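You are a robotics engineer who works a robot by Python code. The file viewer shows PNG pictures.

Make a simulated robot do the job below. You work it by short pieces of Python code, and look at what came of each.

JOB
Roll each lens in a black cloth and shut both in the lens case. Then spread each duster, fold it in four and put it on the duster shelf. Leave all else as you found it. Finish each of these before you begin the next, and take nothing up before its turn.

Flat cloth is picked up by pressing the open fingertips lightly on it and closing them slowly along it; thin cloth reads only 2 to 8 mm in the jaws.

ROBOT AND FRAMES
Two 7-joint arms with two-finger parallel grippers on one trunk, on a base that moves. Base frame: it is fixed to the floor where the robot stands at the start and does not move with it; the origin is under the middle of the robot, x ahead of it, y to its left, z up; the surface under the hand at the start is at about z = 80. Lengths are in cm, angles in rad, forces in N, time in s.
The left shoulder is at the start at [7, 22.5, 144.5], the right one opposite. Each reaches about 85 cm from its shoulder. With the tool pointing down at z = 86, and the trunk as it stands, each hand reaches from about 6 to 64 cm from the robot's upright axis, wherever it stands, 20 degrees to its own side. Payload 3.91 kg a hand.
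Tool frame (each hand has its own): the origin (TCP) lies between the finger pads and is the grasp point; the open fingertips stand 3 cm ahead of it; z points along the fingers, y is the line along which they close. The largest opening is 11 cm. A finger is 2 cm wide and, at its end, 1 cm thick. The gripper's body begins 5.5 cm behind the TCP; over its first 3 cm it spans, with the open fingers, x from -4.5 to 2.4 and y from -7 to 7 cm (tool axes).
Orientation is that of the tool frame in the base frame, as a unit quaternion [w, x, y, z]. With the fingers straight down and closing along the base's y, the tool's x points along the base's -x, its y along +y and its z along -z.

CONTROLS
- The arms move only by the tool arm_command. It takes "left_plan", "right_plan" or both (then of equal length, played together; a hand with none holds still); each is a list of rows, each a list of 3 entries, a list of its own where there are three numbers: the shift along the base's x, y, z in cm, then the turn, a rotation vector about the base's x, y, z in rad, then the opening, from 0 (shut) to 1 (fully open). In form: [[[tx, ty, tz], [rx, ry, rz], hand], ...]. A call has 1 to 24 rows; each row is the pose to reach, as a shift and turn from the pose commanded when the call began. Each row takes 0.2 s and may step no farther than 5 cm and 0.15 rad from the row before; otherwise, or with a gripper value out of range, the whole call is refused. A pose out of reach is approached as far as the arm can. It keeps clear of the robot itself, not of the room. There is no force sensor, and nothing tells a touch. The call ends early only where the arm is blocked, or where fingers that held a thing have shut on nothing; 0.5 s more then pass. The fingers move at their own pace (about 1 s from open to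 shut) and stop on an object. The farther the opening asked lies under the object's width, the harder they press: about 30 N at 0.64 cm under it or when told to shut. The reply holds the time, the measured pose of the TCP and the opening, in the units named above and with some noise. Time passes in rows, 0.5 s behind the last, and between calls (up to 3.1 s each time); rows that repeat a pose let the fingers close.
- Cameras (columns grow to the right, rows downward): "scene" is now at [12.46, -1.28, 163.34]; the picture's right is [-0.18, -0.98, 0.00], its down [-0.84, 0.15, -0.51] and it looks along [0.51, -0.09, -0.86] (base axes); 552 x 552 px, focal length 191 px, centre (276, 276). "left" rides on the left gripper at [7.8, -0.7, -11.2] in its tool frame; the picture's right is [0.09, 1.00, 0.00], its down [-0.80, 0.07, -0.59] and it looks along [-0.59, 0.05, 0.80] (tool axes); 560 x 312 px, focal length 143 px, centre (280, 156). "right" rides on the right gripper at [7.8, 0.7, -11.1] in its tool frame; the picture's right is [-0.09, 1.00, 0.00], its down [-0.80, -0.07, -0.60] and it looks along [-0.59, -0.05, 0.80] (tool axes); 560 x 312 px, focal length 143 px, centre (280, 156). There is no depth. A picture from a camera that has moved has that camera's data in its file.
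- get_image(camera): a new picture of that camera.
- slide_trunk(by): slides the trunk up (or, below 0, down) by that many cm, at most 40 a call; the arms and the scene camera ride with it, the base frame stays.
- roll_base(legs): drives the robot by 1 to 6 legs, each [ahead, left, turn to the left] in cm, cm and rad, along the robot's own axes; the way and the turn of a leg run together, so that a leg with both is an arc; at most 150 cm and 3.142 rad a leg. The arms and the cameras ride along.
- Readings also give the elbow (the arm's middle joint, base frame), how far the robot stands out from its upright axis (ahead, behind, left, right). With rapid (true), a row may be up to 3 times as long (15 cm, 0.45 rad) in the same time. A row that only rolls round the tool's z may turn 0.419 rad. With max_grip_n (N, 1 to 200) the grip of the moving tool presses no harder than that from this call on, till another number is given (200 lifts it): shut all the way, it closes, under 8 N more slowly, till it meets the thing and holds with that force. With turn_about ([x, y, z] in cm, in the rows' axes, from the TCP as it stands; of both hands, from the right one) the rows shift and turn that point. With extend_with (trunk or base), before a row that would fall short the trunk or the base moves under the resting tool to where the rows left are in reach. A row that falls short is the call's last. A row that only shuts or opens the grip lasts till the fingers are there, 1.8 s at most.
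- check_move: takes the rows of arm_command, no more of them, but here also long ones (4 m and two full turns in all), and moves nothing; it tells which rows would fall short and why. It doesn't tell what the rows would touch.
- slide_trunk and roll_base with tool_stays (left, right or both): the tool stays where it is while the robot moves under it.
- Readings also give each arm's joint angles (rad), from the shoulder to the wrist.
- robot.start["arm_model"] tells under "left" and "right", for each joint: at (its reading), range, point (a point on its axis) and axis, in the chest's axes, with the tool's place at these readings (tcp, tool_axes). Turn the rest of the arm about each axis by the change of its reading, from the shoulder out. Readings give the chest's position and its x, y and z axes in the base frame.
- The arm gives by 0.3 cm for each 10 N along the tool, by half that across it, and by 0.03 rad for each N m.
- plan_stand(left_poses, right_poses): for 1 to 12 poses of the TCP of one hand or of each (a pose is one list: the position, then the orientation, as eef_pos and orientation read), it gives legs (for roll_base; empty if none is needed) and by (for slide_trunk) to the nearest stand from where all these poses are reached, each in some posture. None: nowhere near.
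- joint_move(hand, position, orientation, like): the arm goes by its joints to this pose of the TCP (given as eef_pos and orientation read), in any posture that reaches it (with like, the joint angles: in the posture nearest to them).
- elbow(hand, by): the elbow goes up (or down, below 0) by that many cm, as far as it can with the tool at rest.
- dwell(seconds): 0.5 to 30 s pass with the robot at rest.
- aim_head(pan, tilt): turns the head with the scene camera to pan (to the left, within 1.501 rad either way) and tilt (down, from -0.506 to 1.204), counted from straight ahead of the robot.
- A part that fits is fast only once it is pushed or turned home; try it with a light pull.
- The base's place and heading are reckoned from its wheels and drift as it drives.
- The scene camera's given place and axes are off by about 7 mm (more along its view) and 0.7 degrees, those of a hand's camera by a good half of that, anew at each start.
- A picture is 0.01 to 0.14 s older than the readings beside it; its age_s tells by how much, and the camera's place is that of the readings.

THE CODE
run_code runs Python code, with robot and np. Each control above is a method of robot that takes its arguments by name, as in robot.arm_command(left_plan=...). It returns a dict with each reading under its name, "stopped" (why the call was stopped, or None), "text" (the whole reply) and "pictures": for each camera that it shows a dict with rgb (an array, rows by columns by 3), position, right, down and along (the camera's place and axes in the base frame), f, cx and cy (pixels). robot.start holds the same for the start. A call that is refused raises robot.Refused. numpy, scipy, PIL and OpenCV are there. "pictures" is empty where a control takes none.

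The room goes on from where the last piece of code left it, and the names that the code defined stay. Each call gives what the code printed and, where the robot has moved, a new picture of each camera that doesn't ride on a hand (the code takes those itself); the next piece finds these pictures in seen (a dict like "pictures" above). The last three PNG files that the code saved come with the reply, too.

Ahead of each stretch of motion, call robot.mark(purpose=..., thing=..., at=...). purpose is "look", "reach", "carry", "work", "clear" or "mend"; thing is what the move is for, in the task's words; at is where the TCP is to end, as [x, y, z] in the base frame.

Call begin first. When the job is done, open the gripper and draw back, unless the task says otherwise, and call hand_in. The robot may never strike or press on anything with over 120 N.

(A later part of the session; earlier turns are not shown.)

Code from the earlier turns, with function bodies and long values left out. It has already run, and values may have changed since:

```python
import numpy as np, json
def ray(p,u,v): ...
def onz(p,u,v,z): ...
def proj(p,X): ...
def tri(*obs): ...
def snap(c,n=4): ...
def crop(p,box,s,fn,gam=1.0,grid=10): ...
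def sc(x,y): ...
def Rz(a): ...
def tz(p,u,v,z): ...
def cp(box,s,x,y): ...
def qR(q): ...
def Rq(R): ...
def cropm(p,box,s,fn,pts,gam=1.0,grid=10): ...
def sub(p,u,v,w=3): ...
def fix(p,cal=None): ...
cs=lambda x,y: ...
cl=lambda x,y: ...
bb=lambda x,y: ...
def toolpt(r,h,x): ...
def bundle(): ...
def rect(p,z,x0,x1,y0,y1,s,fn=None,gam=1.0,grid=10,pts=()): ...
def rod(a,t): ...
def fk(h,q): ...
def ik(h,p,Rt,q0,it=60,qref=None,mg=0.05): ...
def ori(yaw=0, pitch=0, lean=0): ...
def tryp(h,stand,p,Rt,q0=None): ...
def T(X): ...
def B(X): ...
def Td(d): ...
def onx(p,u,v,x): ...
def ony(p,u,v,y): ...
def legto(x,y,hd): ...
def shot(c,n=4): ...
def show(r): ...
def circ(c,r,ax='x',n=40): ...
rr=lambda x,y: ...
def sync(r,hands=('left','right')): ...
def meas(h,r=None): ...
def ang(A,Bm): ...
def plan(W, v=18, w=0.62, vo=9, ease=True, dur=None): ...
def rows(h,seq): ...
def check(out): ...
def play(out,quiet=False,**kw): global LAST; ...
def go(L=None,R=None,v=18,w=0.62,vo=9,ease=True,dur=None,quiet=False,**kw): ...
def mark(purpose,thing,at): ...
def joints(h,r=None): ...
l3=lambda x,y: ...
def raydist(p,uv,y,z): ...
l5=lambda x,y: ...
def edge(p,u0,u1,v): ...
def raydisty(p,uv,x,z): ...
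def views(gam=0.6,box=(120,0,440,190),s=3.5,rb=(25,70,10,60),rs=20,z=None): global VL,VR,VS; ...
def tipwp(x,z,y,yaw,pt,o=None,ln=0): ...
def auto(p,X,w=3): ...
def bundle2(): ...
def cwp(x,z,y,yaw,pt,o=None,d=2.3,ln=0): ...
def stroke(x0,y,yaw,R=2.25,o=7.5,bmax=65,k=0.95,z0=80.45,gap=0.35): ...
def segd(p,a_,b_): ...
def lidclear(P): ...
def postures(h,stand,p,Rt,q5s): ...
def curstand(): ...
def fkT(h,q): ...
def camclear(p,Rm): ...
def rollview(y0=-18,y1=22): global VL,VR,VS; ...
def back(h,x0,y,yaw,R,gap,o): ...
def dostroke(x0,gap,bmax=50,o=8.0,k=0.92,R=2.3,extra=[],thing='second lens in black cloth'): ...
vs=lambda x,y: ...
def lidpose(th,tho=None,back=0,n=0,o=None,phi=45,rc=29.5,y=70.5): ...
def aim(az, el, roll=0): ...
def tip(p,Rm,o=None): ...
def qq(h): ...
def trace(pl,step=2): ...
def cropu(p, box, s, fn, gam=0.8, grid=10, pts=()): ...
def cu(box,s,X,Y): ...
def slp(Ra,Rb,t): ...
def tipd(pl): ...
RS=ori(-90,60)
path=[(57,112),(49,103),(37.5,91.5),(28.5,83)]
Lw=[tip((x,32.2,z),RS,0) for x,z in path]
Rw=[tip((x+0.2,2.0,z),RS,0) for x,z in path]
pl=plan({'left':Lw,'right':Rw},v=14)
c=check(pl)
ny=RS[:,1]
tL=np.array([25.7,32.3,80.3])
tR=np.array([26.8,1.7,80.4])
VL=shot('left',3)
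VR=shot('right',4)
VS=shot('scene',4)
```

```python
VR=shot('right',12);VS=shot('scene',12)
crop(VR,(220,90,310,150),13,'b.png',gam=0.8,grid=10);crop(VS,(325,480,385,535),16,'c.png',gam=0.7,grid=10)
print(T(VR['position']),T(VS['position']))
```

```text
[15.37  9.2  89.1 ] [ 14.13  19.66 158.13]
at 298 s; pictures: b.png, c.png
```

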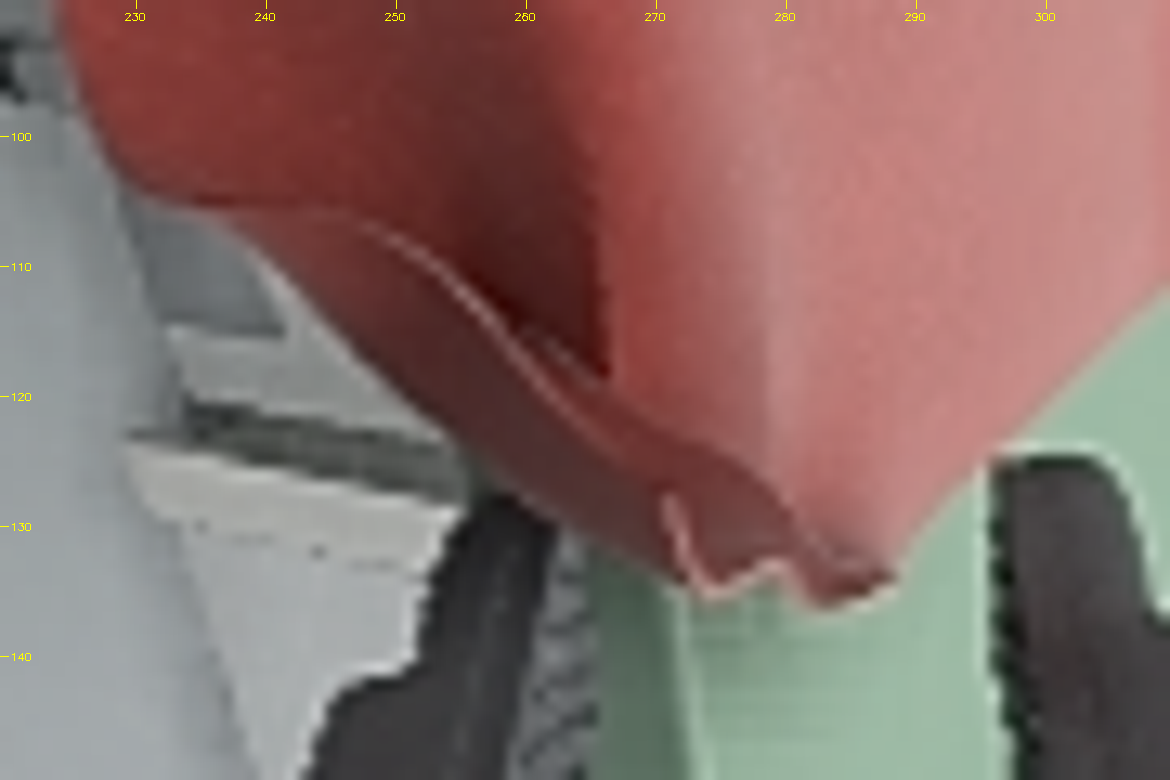

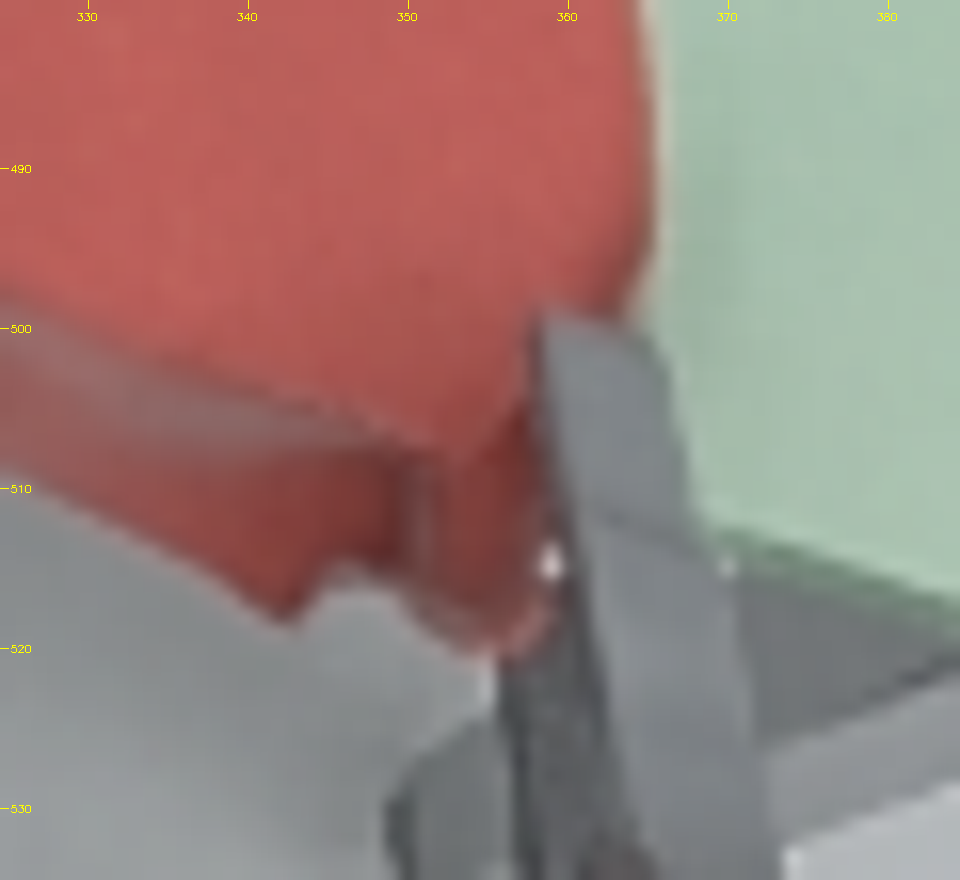

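```python
def epi(pa,u,v,pb,ds):
    d=ray(pa,u,v) if 'ray' in globals() else None
    return d
for nm,a,b in [('kink',(230,104),(342.5,519)),('edge1',(246,106),(346,515)),('edge2',(258,116),(351,519)),('tip',(271,127),(356,520.5)),('tip2',(271,127),(358.5,516)),('vertex',(266,119),(350,508)),('z1',(274,135),(358.5,514)),('base',(288,134),(365,497))]:
    X,e=tri((VR,*a),(VS,*b));print(nm,T(X),e)
for a in [(271,127),(274,135),(279,133),(283,136),(288,134)]:
    print(a,[ (np.round(tz(VR,*a,z),1).tolist(),np.round(proj(VS,B(tz(VR,*a,z))),1).tolist()) for z in (80.2,81,82)])
VL=shot('left',8);crop(VL,(230,105,320,175),12,'a.png',gam=0.6,grid=10)
```

```text
kink [25.08  5.55 77.35] [array([-0.3, -1.3]), array([0.5, 0.3])]
edge1 [25.83  5.04 78.66] [array([0.1, 0.6]), array([-0.2, -0.2])]
edge2 [25.26  4.31 80.44] [array([0.1, 2. ]), array([-0.7, -0.7])]
tip [25.15  3.43 81.84] [array([-0. ,  2.3]), array([-0.9, -0.9])]
tip2 [26.2   2.7  81.04] [array([0. , 3.3]), array([-1.3, -1.3])]
vertex [26.95  3.87 80.08] [array([-0.1, -3.3]), array([1.3, 1.1])]
z1 [26.31  2.3  81.29] [array([ 0.1, -1.3]), array([0.5, 0.5])]
base [29.86  0.41 80.96] [array([-0. ,  0.2]), array([-0.1, -0.1])]
(271, 127) [([27.4, 2.4, 80.2], [357.3, 508.5]), ([26.3, 3.0, 81.0], [355.8, 513.5]), ([25.0, 3.8, 82.0], [353.9, 520.1])]
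(274, 135) [([27.8, 1.2, 80.2], [362.0, 508.0]), ([26.7, 1.9, 81.0], [360.3, 513.1]), ([25.3, 2.8, 82.0], [357.9, 519.7])]
(279, 133) [([28.9, 0.9, 80.2], [362.7, 502.0]), ([27.7, 1.6, 81.0], [360.9, 507.3]), ([26.2, 2.6, 82.0], [358.5, 514.4])]
(283, 136) [([29.8, 0.0, 80.2], [365.8, 498.2]), ([28.5, 0.8, 81.0], [363.8, 503.8]), ([26.9, 1.9, 82.0], [361.2, 511.1])]
(288, 134) [([31.2, -0.4, 80.2], [366.7, 491.2]), ([29.8, 0.5, 81.0], [364.7, 497.1]), ([28.0, 1.6, 82.0], [362.0, 505.0])]
at 298 s; pictures: a.png
```

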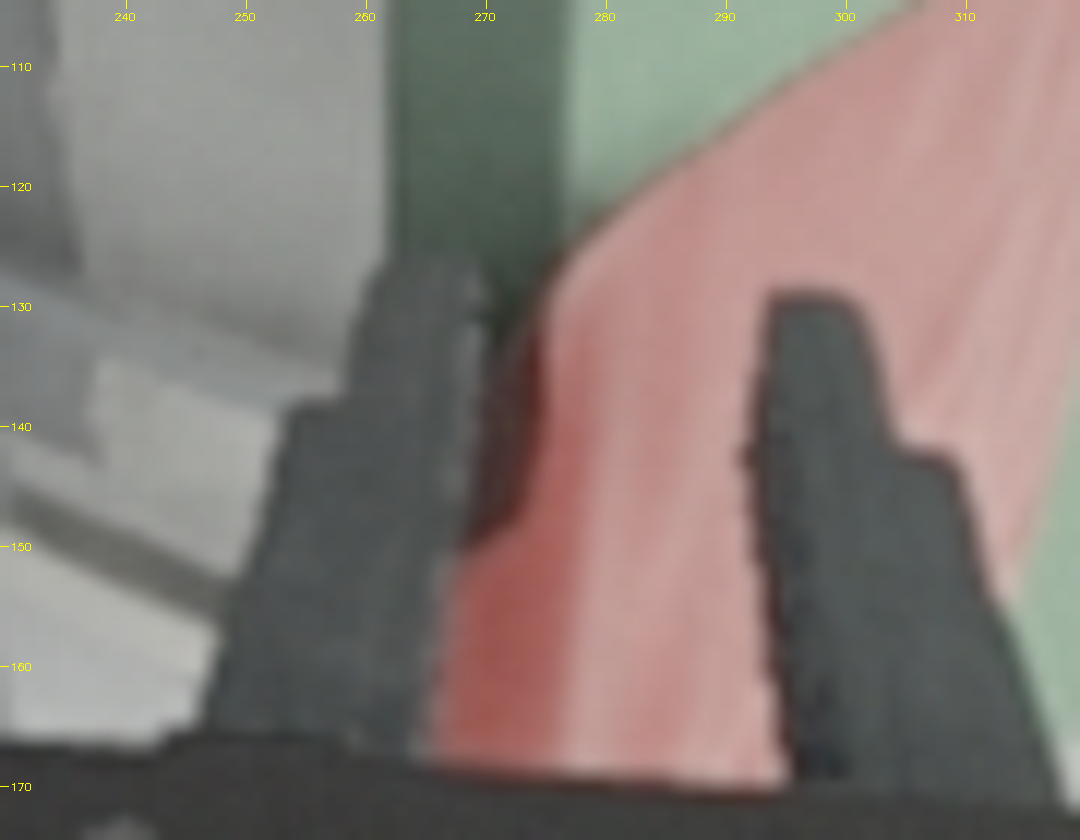

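```python
print(onx(VL,273,148,24.0),onx(VL,277,127,27.0))
tL2=tL+[0.2,-0.35,0.1]
tR2=tR+0.1*ny+[0,-0.6,0]
mark('reach','red duster near corners',tR2)
go(L=[tip(tL2,RS,0),(None,None,0)],R=[tip(tR2,RS,6.0),(None,None,6.0)],dur=[1.0,0.4],ease=False)
VL=shot('left',3);VR=shot('right',6);VS=shot('scene',6)
crop(VL,(200,60,360,180),6,'a.png',gam=0.7,grid=20);crop(VR,(200,70,320,170),9,'b.png',gam=0.7,grid=10);crop(VS,(325,480,385,535),16,'c.png',gam=0.7,grid=10)
```

```text
[24.   31.71 81.55] [27.   32.67 80.17]
left [23.36 31.91 81.94] err [ 0.06 -0.04  0.04] aerr 0.006 w 0.19 q [-0.35  0.63 -1.34  1.68  1.26 -0.18 -1.04] elb [ -0.8   55.76 111.  ]
right [24.21  1.03 81.99] err [-0.04 -0.07  0.  ] aerr 0.003 w 6.02 q [-0.34  0.67 -1.32  1.7   1.22 -0.18  2.12] elb [ -0.76 -22.35 111.5 ]
t 300.2 chest 135.04 rows 7
at 300 s; pictures: scene, a.png, b.png, c.png
```

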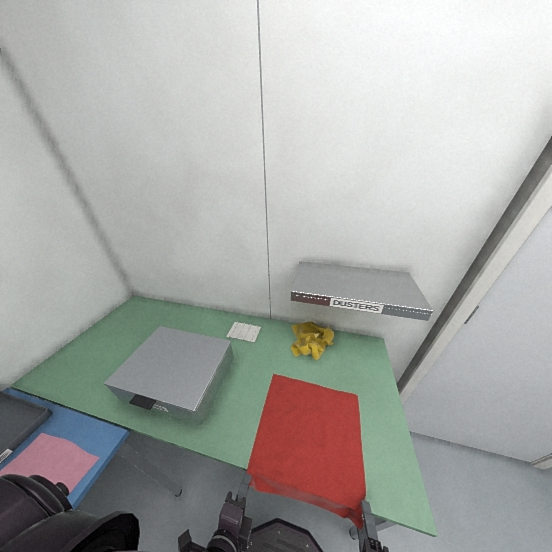

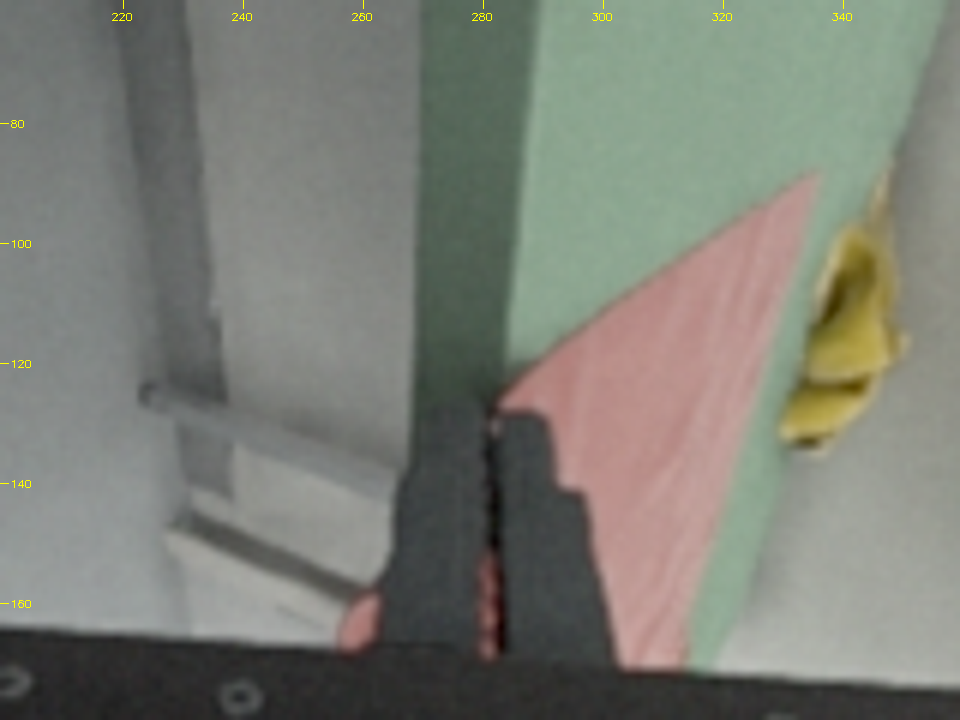

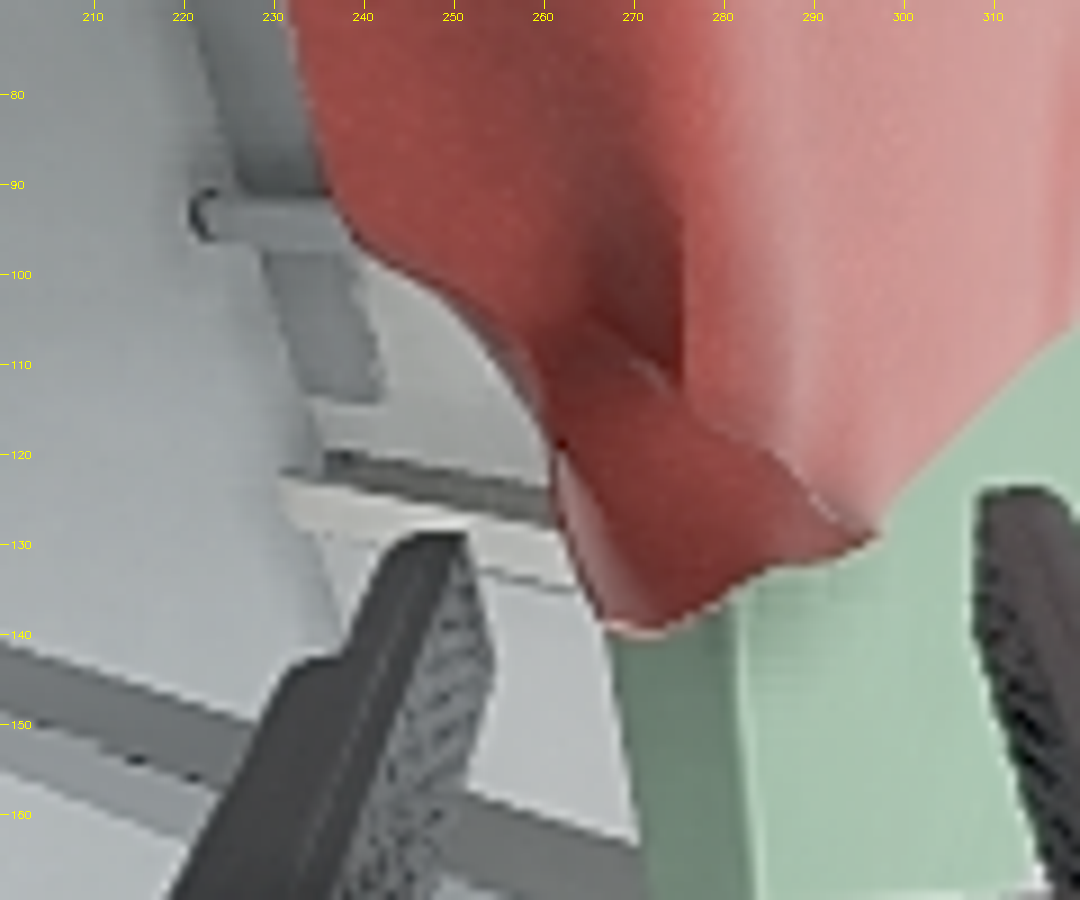

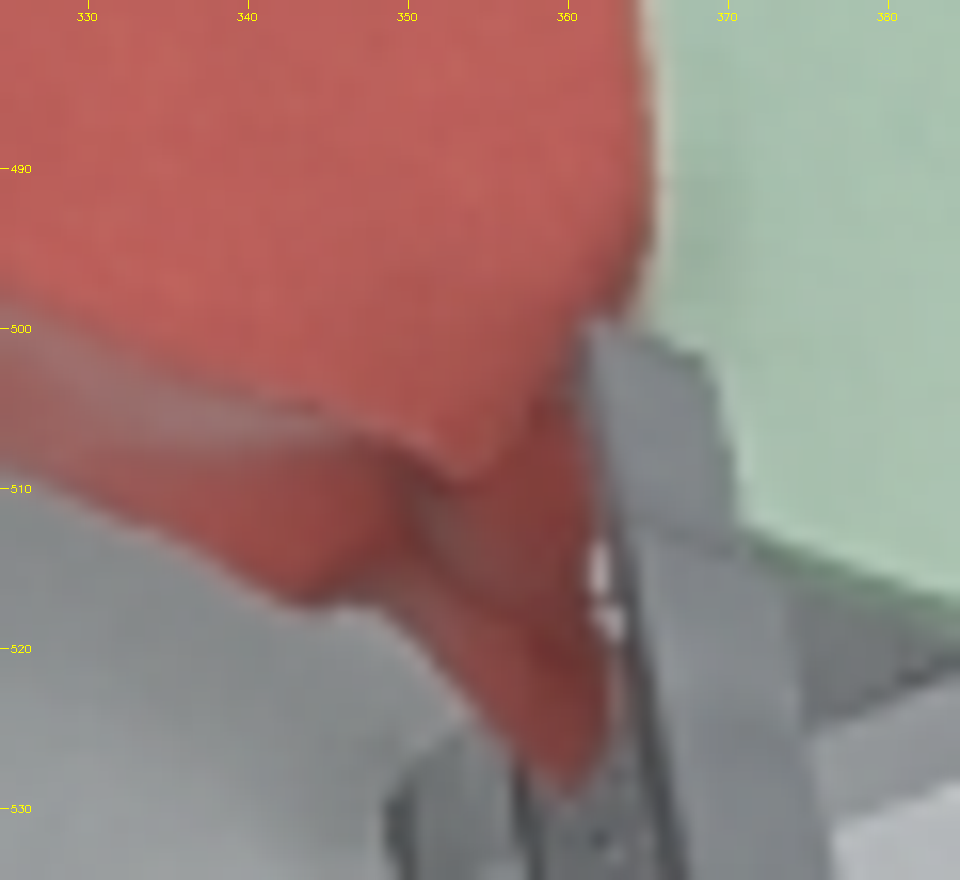

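```python
for nm,a,b in [('tip',(261,121),(360,529.3)),('tipb',(262,127),(360,529.3)),('e1',(267,139),(362.5,525)),('e2',(272,140),(363,521)),('e3',(285,132.5),(361,507)),('near',(252,104),(348,518))]:
    X,e=tri((VR,*a),(VS,*b));print(nm,T(X),e)
for a in [(261,121),(267,139),(272,140),(285,132.5),(252,104)]:
    print(a,[ (np.round(tz(VR,*a,z),1).tolist(),np.round(proj(VS,B(tz(VR,*a,z))),1).tolist()) for z in (79,80,81,82)])
```

```text
tip [24.42  2.7  79.86] [array([0.6, 8. ]), array([-3.2, -2.7])]
tipb [24.35  2.44 79.92] [array([0.2, 5. ]), array([-2. , -1.9])]
e1 [25.02  1.3  79.83] [array([ 0. , -0.1]), array([0., 0.])]
e2 [25.61  1.05 80.05] [array([ 0.1, -1.2]), array([0.5, 0.6])]
e3 [27.73  1.2  80.5 ] [array([ 0.1, -2.8]), array([1.3, 1.2])]
near [25.51  4.52 78.27] [array([0.1, 0.9]), array([-0.3, -0.2])]
(261, 121) [([25.5, 2.9, 79.0], [354.7, 519.6]), ([24.4, 3.6, 80.0], [353.4, 525.4]), ([23.2, 4.2, 81.0], [351.9, 531.7]), ([22.0, 4.8, 82.0], [350.4, 538.3])]
(267, 139) [([26.0, 0.6, 79.0], [364.4, 520.2]), ([24.8, 1.4, 80.0], [362.2, 526.0]), ([23.6, 2.3, 81.0], [359.9, 532.2]), ([22.3, 3.2, 82.0], [357.5, 538.8])]
(272, 140) [([27.0, -0.1, 79.0], [366.5, 515.6]), ([25.6, 0.9, 80.0], [364.2, 521.8]), ([24.3, 1.8, 81.0], [361.8, 528.3]), ([23.0, 2.8, 82.0], [359.1, 535.2])]
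(285, 132.5) [([30.2, -0.6, 79.0], [367.1, 498.1]), ([28.5, 0.4, 80.0], [364.8, 505.3]), ([26.8, 1.4, 81.0], [362.4, 513.1]), ([25.1, 2.4, 82.0], [359.8, 521.5])]
(252, 104) [([24.7, 4.9, 79.0], [346.9, 521.6]), ([23.6, 5.3, 80.0], [346.2, 527.3]), ([22.5, 5.7, 81.0], [345.4, 533.4]), ([21.5, 6.1, 82.0], [344.7, 539.8])]
at 300 s; pictures: none, as the robot has not moved
```

```python
tR3=np.array([26.9,1.9,80.4])
mark('reach','red duster near corners',tR3)
go(R=[tip(tR3+[0.4,0,0],RS,4.6),tip(tR3,RS,0),(None,None,0),tip([26.2,0.6,80.9],RS,0)],dur=[0.4,1.0,0.6,0.4],ease=False)
VL=shot('left',3);VR=shot('right',6);VS=shot('scene',6)
crop(VR,(200,40,340,170),7,'b.png',gam=0.7,grid=10);rect(VS,80,18,62,-8,42,18,'c.png',gam=0.9,grid=5)
```

```text
right [23.57  0.5  82.44] err [-0.03 -0.1   0.04] aerr 0.005 w 0.19 q [-0.36  0.69 -1.32  1.72  1.23 -0.18  2.12] elb [ -1.05 -22.92 112.1 ]
t 303.6 chest 135.02 rows 12
at 304 s; pictures: scene, b.png, c.png
```

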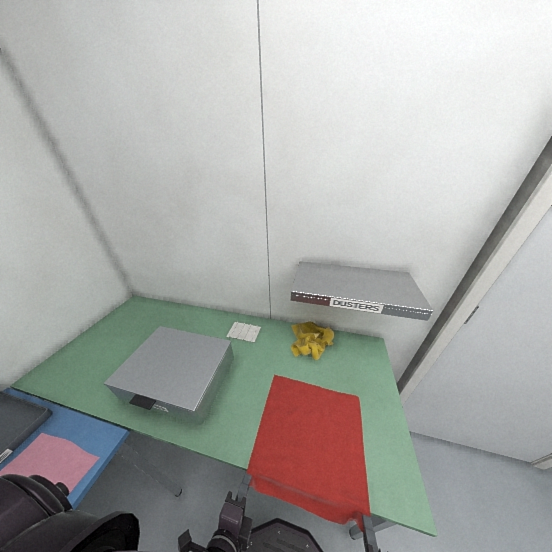

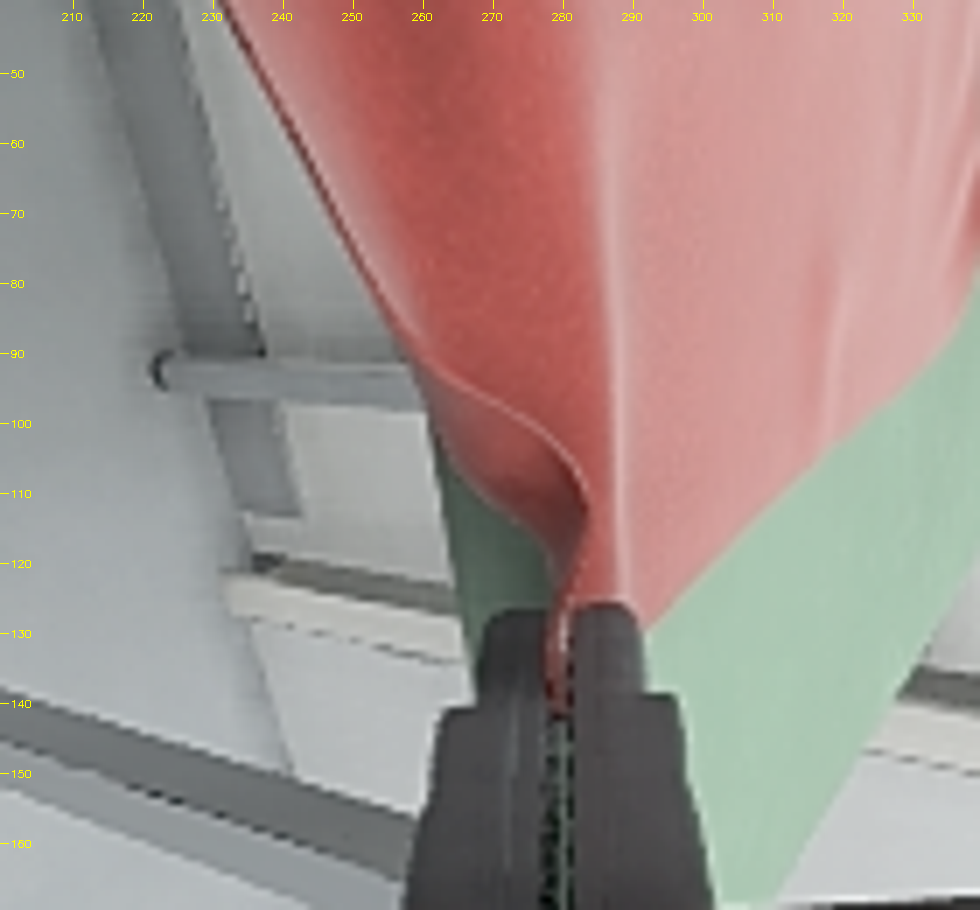

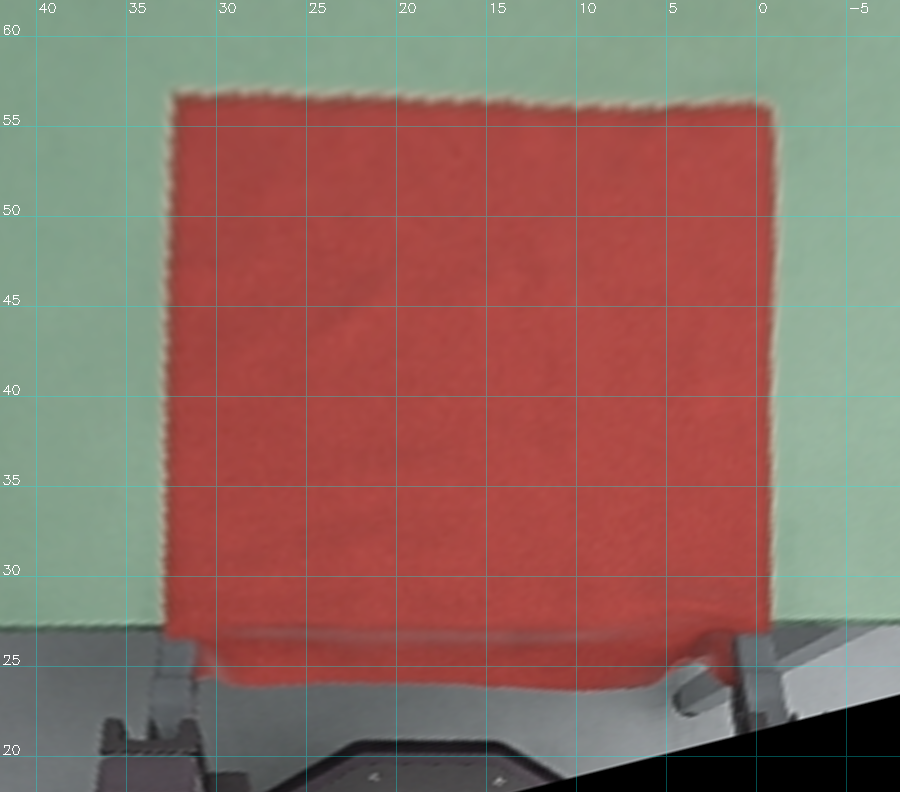

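```python
path=[(30.5,86,45),(39.5,93.3,18),(48.3,88.6,-2),(53.6,81.6,-10)]
yl=[32.1,32.2,32.2,32.1];yr=[0.3,0.2,0.2,0.2];dx=[0,-0.2,-0.4,-0.5]
Lw=[tip((x,y,z),ori(-90,p),0) for (x,z,p),y in zip(path,yl)];Rw=[tip((x+d,y,z),ori(-90,p),0) for (x,z,p),y,d in zip(path,yr,dx)]
pl=plan({'left':Lw,'right':Rw},v=12,w=0.55)
c=check(pl);print(len(pl['left']),c)
if c.startswith('every'):
    mark('work','fold red duster',Lw[-1][0])
    play(pl)
    VL=shot('left',3);VR=shot('right',3);VS=shot('scene',4)
    crop(VL,(160,40,400,190),4.5,'a.png',gam=0.7,grid=20);crop(VR,(160,0,400,180),4.5,'b.png',gam=0.7,grid=20);rect(VS,80,25,65,-8,42,18,'c.png',gam=0.9,grid=5)
```

```text
20 every row is in reach
left [54.17 32.03 84.6 ] err [ 0.05 -0.07  0.05] aerr 0.003 w 0.19 q [ 0.43 -0.08 -0.12  1.05  0.05 -1.65 -1.48] elb [ 21.65  36.92 108.7 ]
right [53.61  0.13 84.5 ] err [-0.01 -0.07 -0.05] aerr 0.003 w 0.19 q [ 0.42 -0.05 -0.04  1.06 -0.26 -1.66  1.89] elb [ 21.16  -3.87 108.5 ]
t 308.2 chest 135.05 rows 20
at 308 s; pictures: scene, a.png, b.png, c.png
```

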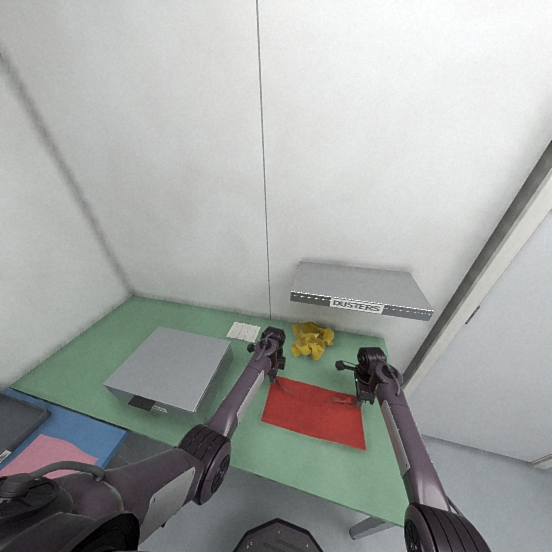

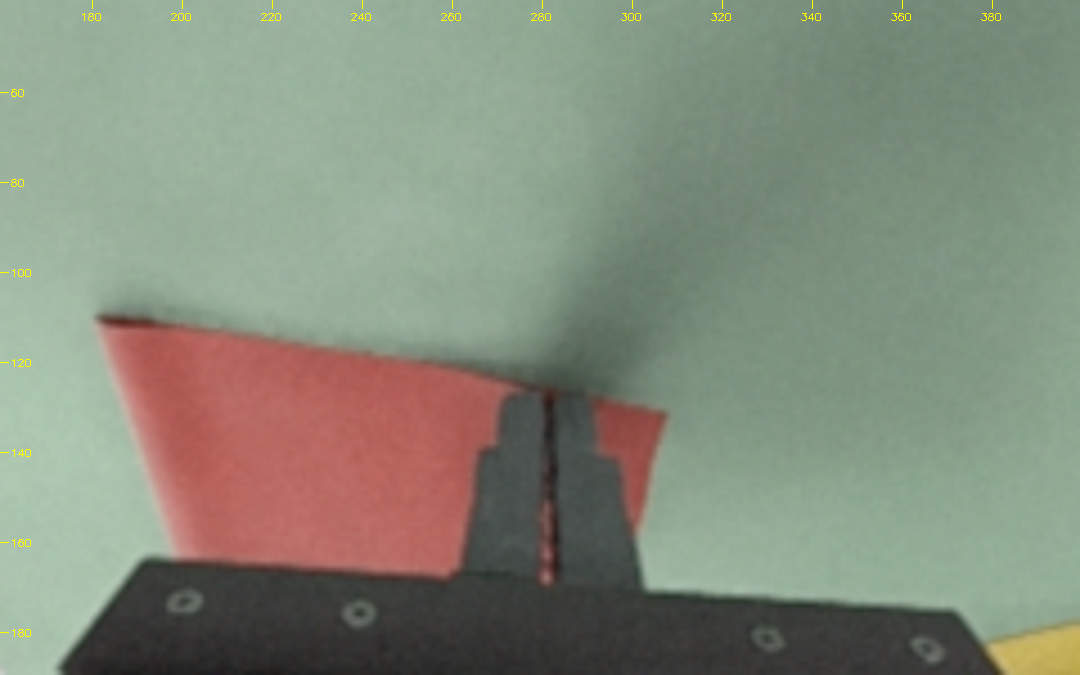

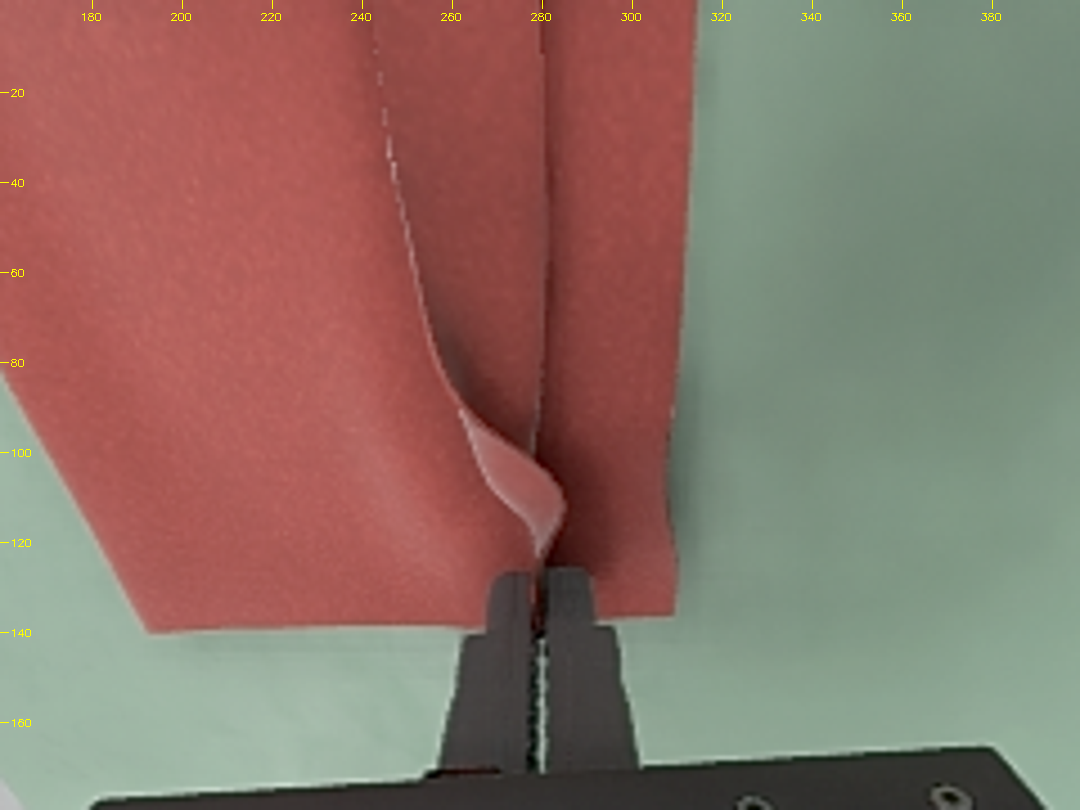

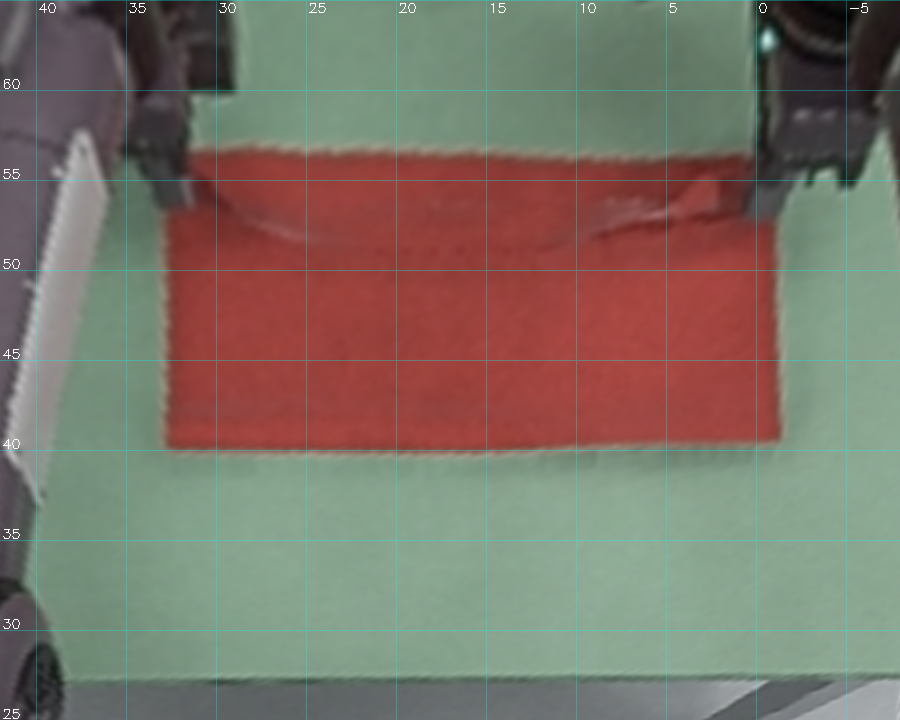

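```python
Lw=[tip((53.2,32.3,82.8),ori(-90,-16,-22),0)];Rw=[tip((52.8,0.0,82.8),ori(-90,-16,24),0)]
pl=plan({'left':Lw,'right':Rw},v=8,w=0.4)
c=check(pl);print(len(pl['left']),c)
if c.startswith('every'):
    mark('work','fold red duster',Lw[-1][0])
    play(pl)
    VL=shot('left',3);VR=shot('right',3);VS=shot('scene',4)
    crop(VL,(160,40,400,190),4.5,'a.png',gam=0.7,grid=20);crop(VR,(160,0,400,180),4.5,'b.png',gam=0.7,grid=20);rect(VS,80,32,65,-8,42,20,'c.png',gam=0.9,grid=5)
```

```text
8 every row is in reach
left [54.04 33.35 85.52] err [ 0.01 -0.03  0.05] aerr 0.003 w 0.19 q [ 0.53 -0.17  0.37  0.94 -0.08 -1.75 -1.72] elb [ 23.97  35.03 110.4 ]
right [53.68 -1.24 85.34] err [ 0.05 -0.07 -0.09] aerr 0.002 w 0.19 q [ 0.56 -0.15  0.49  0.89 -0.35 -1.76  1.58] elb [ 24.47  -1.98 110.7 ]
t 311.1 chest 135.05 rows 8
at 311 s; pictures: scene, a.png, b.png, c.png
```

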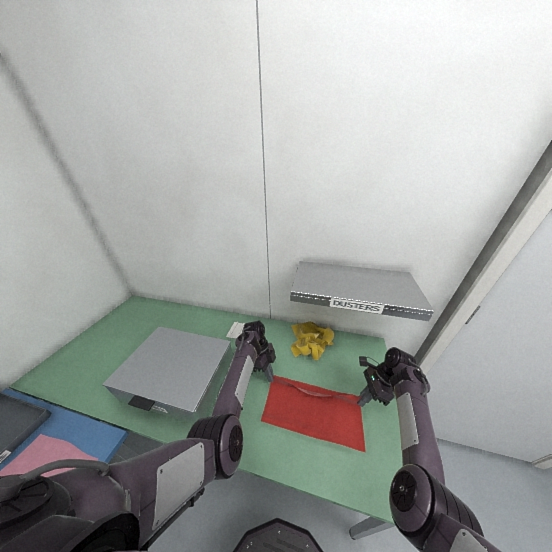

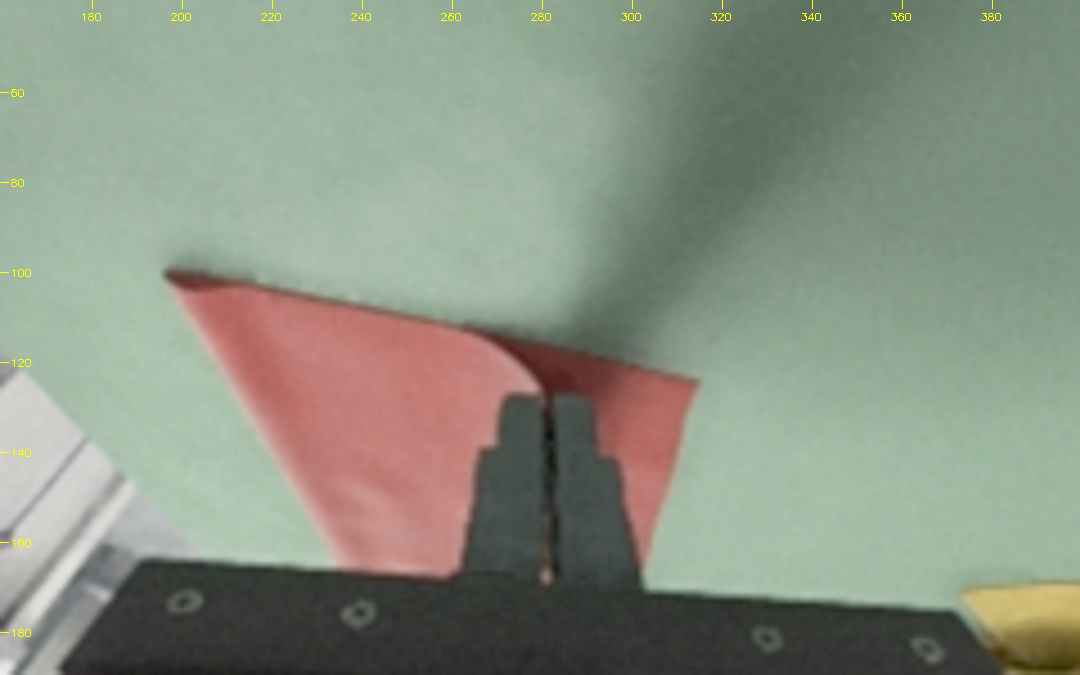

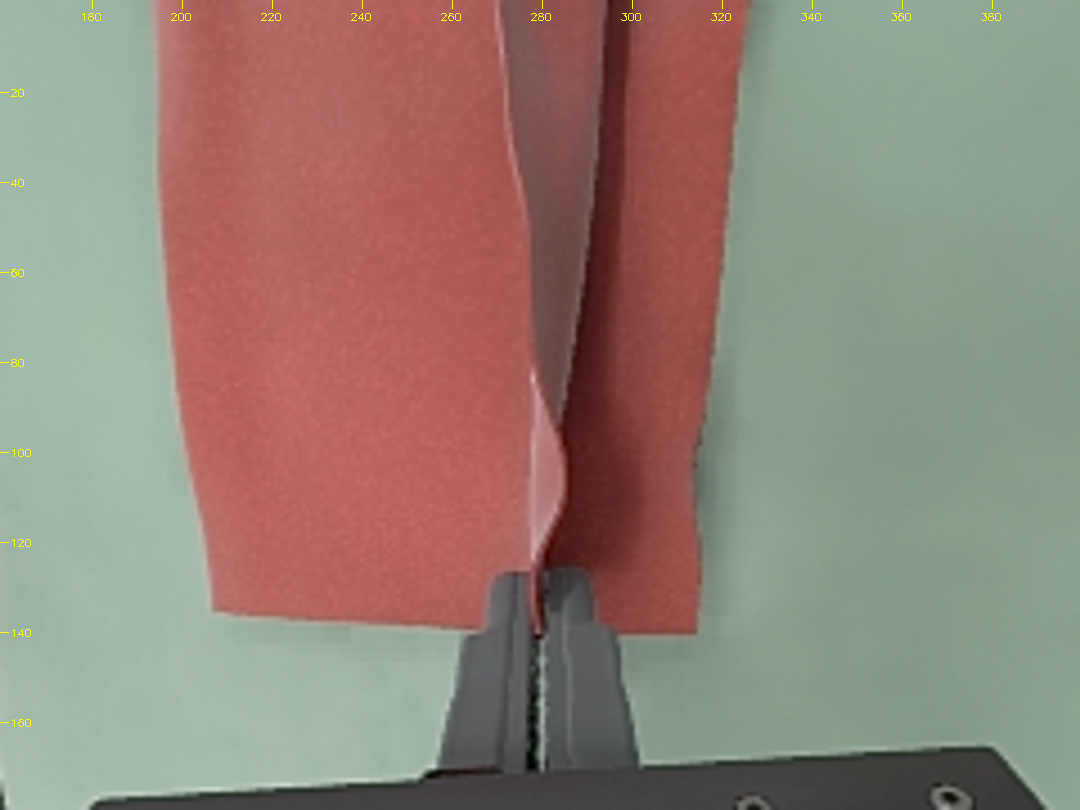

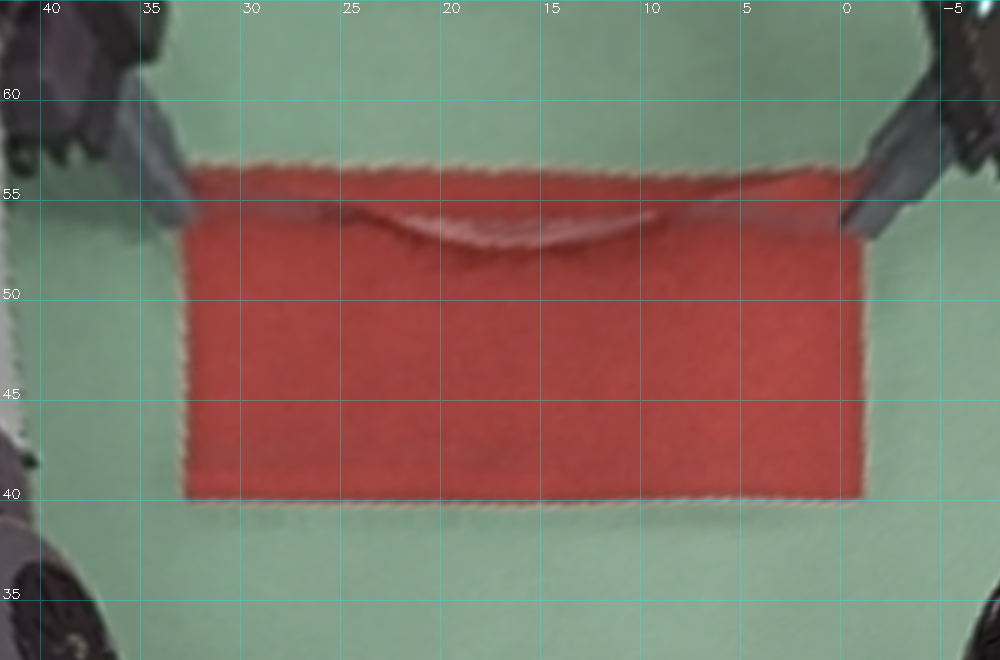

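```python
Lw=[tip((53.6,32.3,82.8),ori(-90,-16,-33),0),tip((54.6,32.3,81.5),ori(-90,-14,-33),0)];Rw=[tip((53.2,0.1,82.8),ori(-90,-16,35),0),tip((54.2,0.1,81.5),ori(-90,-14,35),0)]
pl=plan({'left':Lw,'right':Rw},v=5,w=0.4)
c=check(pl);print(len(pl['left']),c)
if c.startswith('every'):
    mark('work','fold red duster',Lw[-1][0])
    play(pl)
    VL=shot('left',3);VR=shot('right',3);VS=shot('scene',4)
    crop(VL,(160,40,400,190),4.5,'a.png',gam=0.7,grid=20);crop(VR,(160,0,400,180),4.5,'b.png',gam=0.7,grid=20);rect(VS,80,32,65,-8,42,20,'c.png',gam=0.9,grid=5)
```

```text
6 every row is in reach
left [55.4  33.81 83.95] err [ 0.07 -0.07  0.01] aerr 0.003 w 0.19 q [ 0.64 -0.14  0.6   0.73 -0.12 -1.68 -1.85] elb [ 26.6   36.26 112.1 ]
right [54.93 -1.62 83.83] err [ 0.   -0.05 -0.05] aerr 0.006 w 0.19 q [ 0.67 -0.08  0.7   0.64 -0.43 -1.67  1.51] elb [ 27.05  -4.41 112.5 ]
t 313.4 chest 135.03 rows 6
at 314 s; pictures: scene, a.png, b.png, c.png
```

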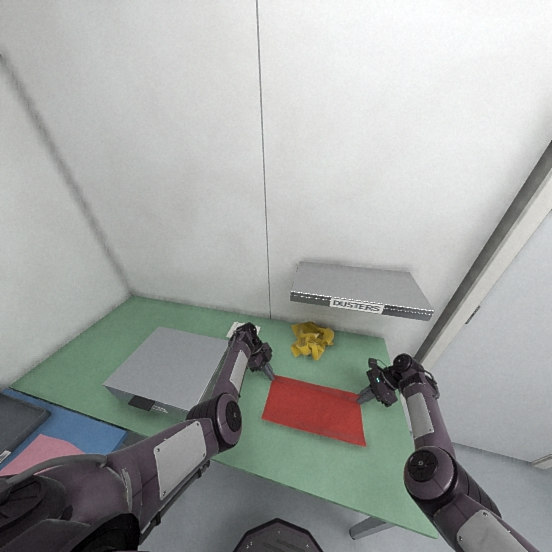

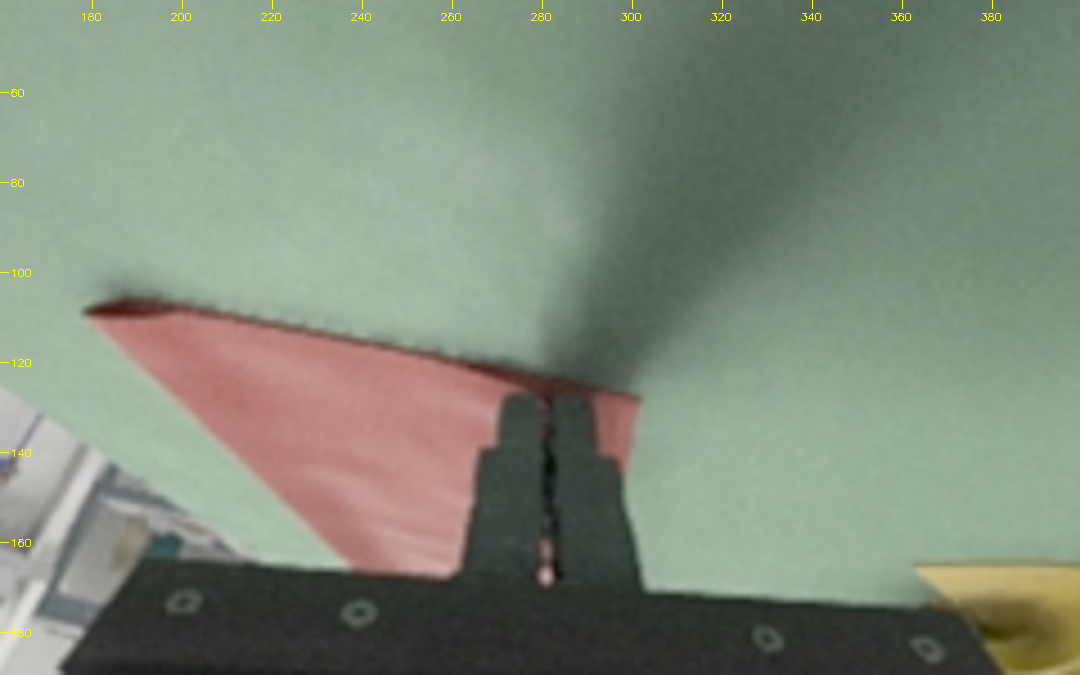

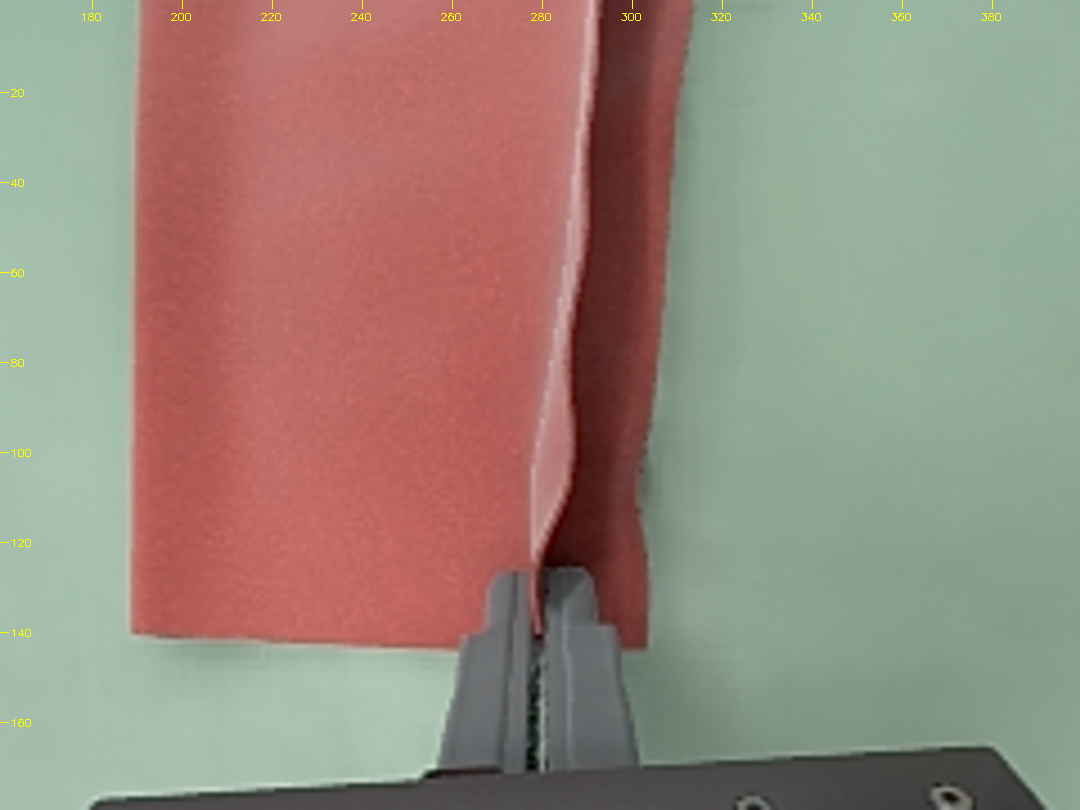

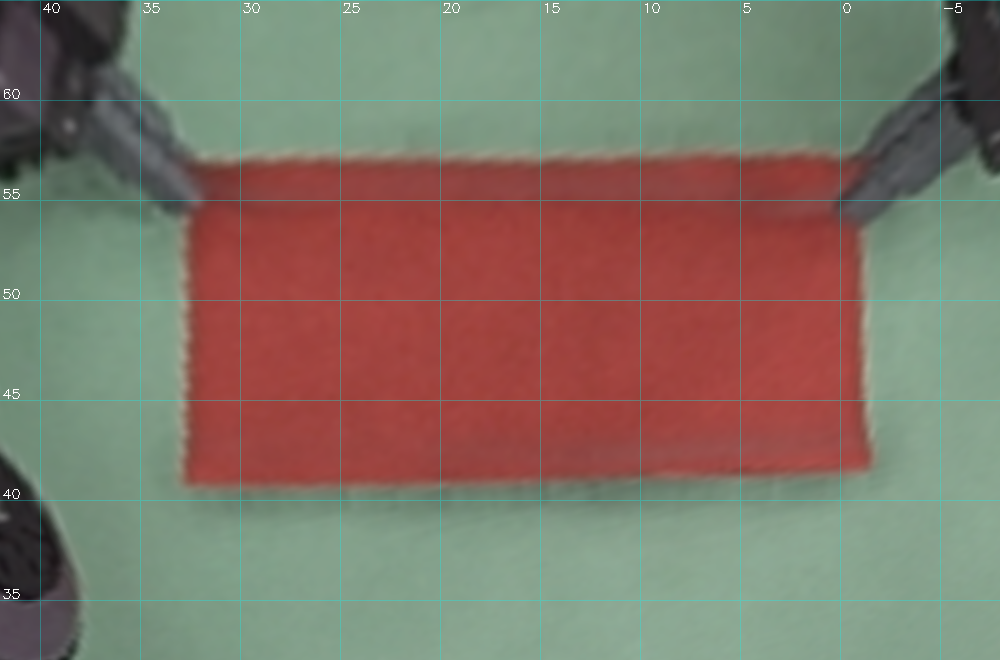

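```python
print('R far',tz(VR,303.7,143.5,80.1),'R fold',tz(VR,189,140.5,80.7))
print('L far',tz(VL,302,128,80.1),'L fold',tz(VL,178,109,80.6))
for a,b in [((189,140.5),None)]:
    pass
crop(VS,(250,365,380,455),8,'c.png',gam=0.9,grid=10)
```

```text
R far [56.67 -0.71 80.1 ] R fold [40.8  -1.15 80.7 ]
L far [56.86 32.41 80.1 ] L fold [39.98 32.2  80.6 ]
at 314 s; pictures: c.png
```

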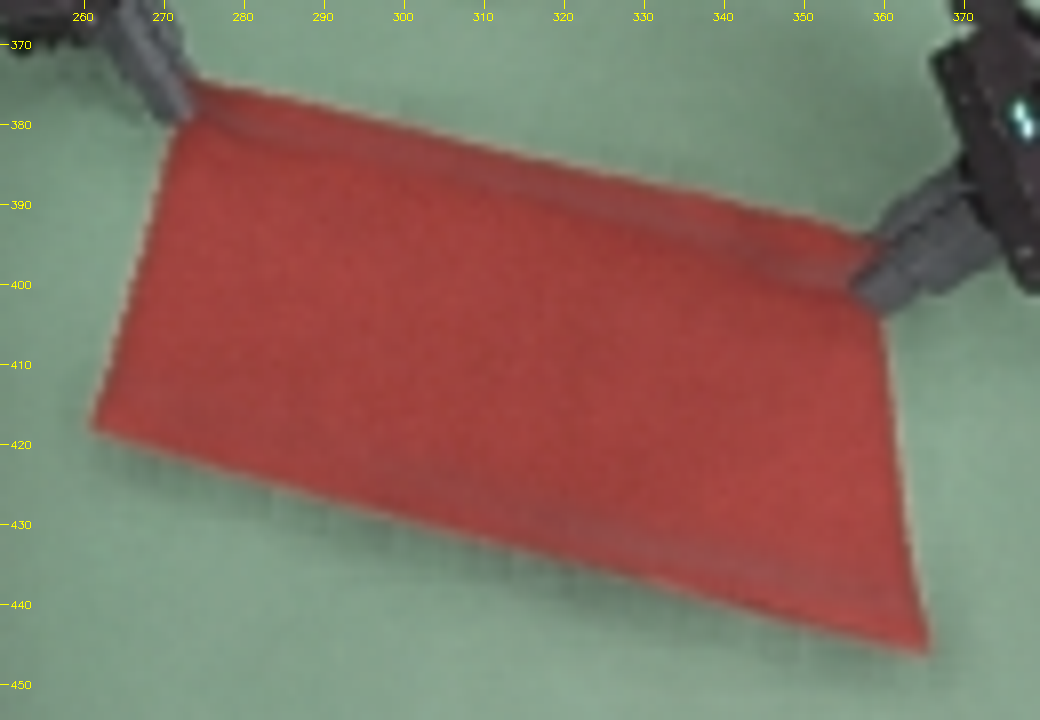

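```python
Lw=[tip((54.4,32.1,81.2),ori(-90,-14,-31),0),tip((55.6,32.1,81.6),ori(-90,-8,-28),2.4),tip((57.2,32.3,81.8),ori(-90,0,-22),2.6),tip((57.5,32,86),ori(-90,3,-15),3)]
Rw=[tip((53.1,0.3,81.2),ori(-90,-14,33),0),tip((54.3,0.3,81.6),ori(-90,-8,30),2.4),tip((56.4,0.1,81.8),ori(-90,0,24),2.6),tip((56.8,0.5,86),ori(-90,3,15),3)]
pl=plan({'left':Lw,'right':Rw},dur=[0.4,0.8,0.6,0.6],ease=False)
c=check(pl);print(len(pl['left']),c)
if c.startswith('every'):
    mark('clear','fold red duster',Lw[-1][0])
    play(pl)
    VL=shot('left',3);VR=shot('right',3);VS=shot('scene',6)
    crop(VL,(160,40,400,190),4.5,'a.png',gam=0.7,grid=20);crop(VR,(160,0,400,180),4.5,'b.png',gam=0.7,grid=20);rect(VS,80,32,65,-8,42,20,'c.png',gam=0.9,grid=5)
```

```text
12 every row is in reach
left [57.32 32.65 88.99] err [-0.02 -0.12  0.1 ] aerr 0.004 w 2.94 q [ 0.39 -0.18  0.28  1.23 -0.46 -1.56 -1.29] elb [ 20.57  34.75 108.5 ]
right [56.6  -0.33 88.95] err [-0.04 -0.05  0.06] aerr 0.004 w 3.01 q [ 0.38 -0.18  0.3   1.26 -0.38 -1.59  1.74] elb [ 19.9   -0.48 108.3 ]
t 317.4 chest 135.11 rows 12
at 317 s; pictures: scene, a.png, b.png, c.png
```

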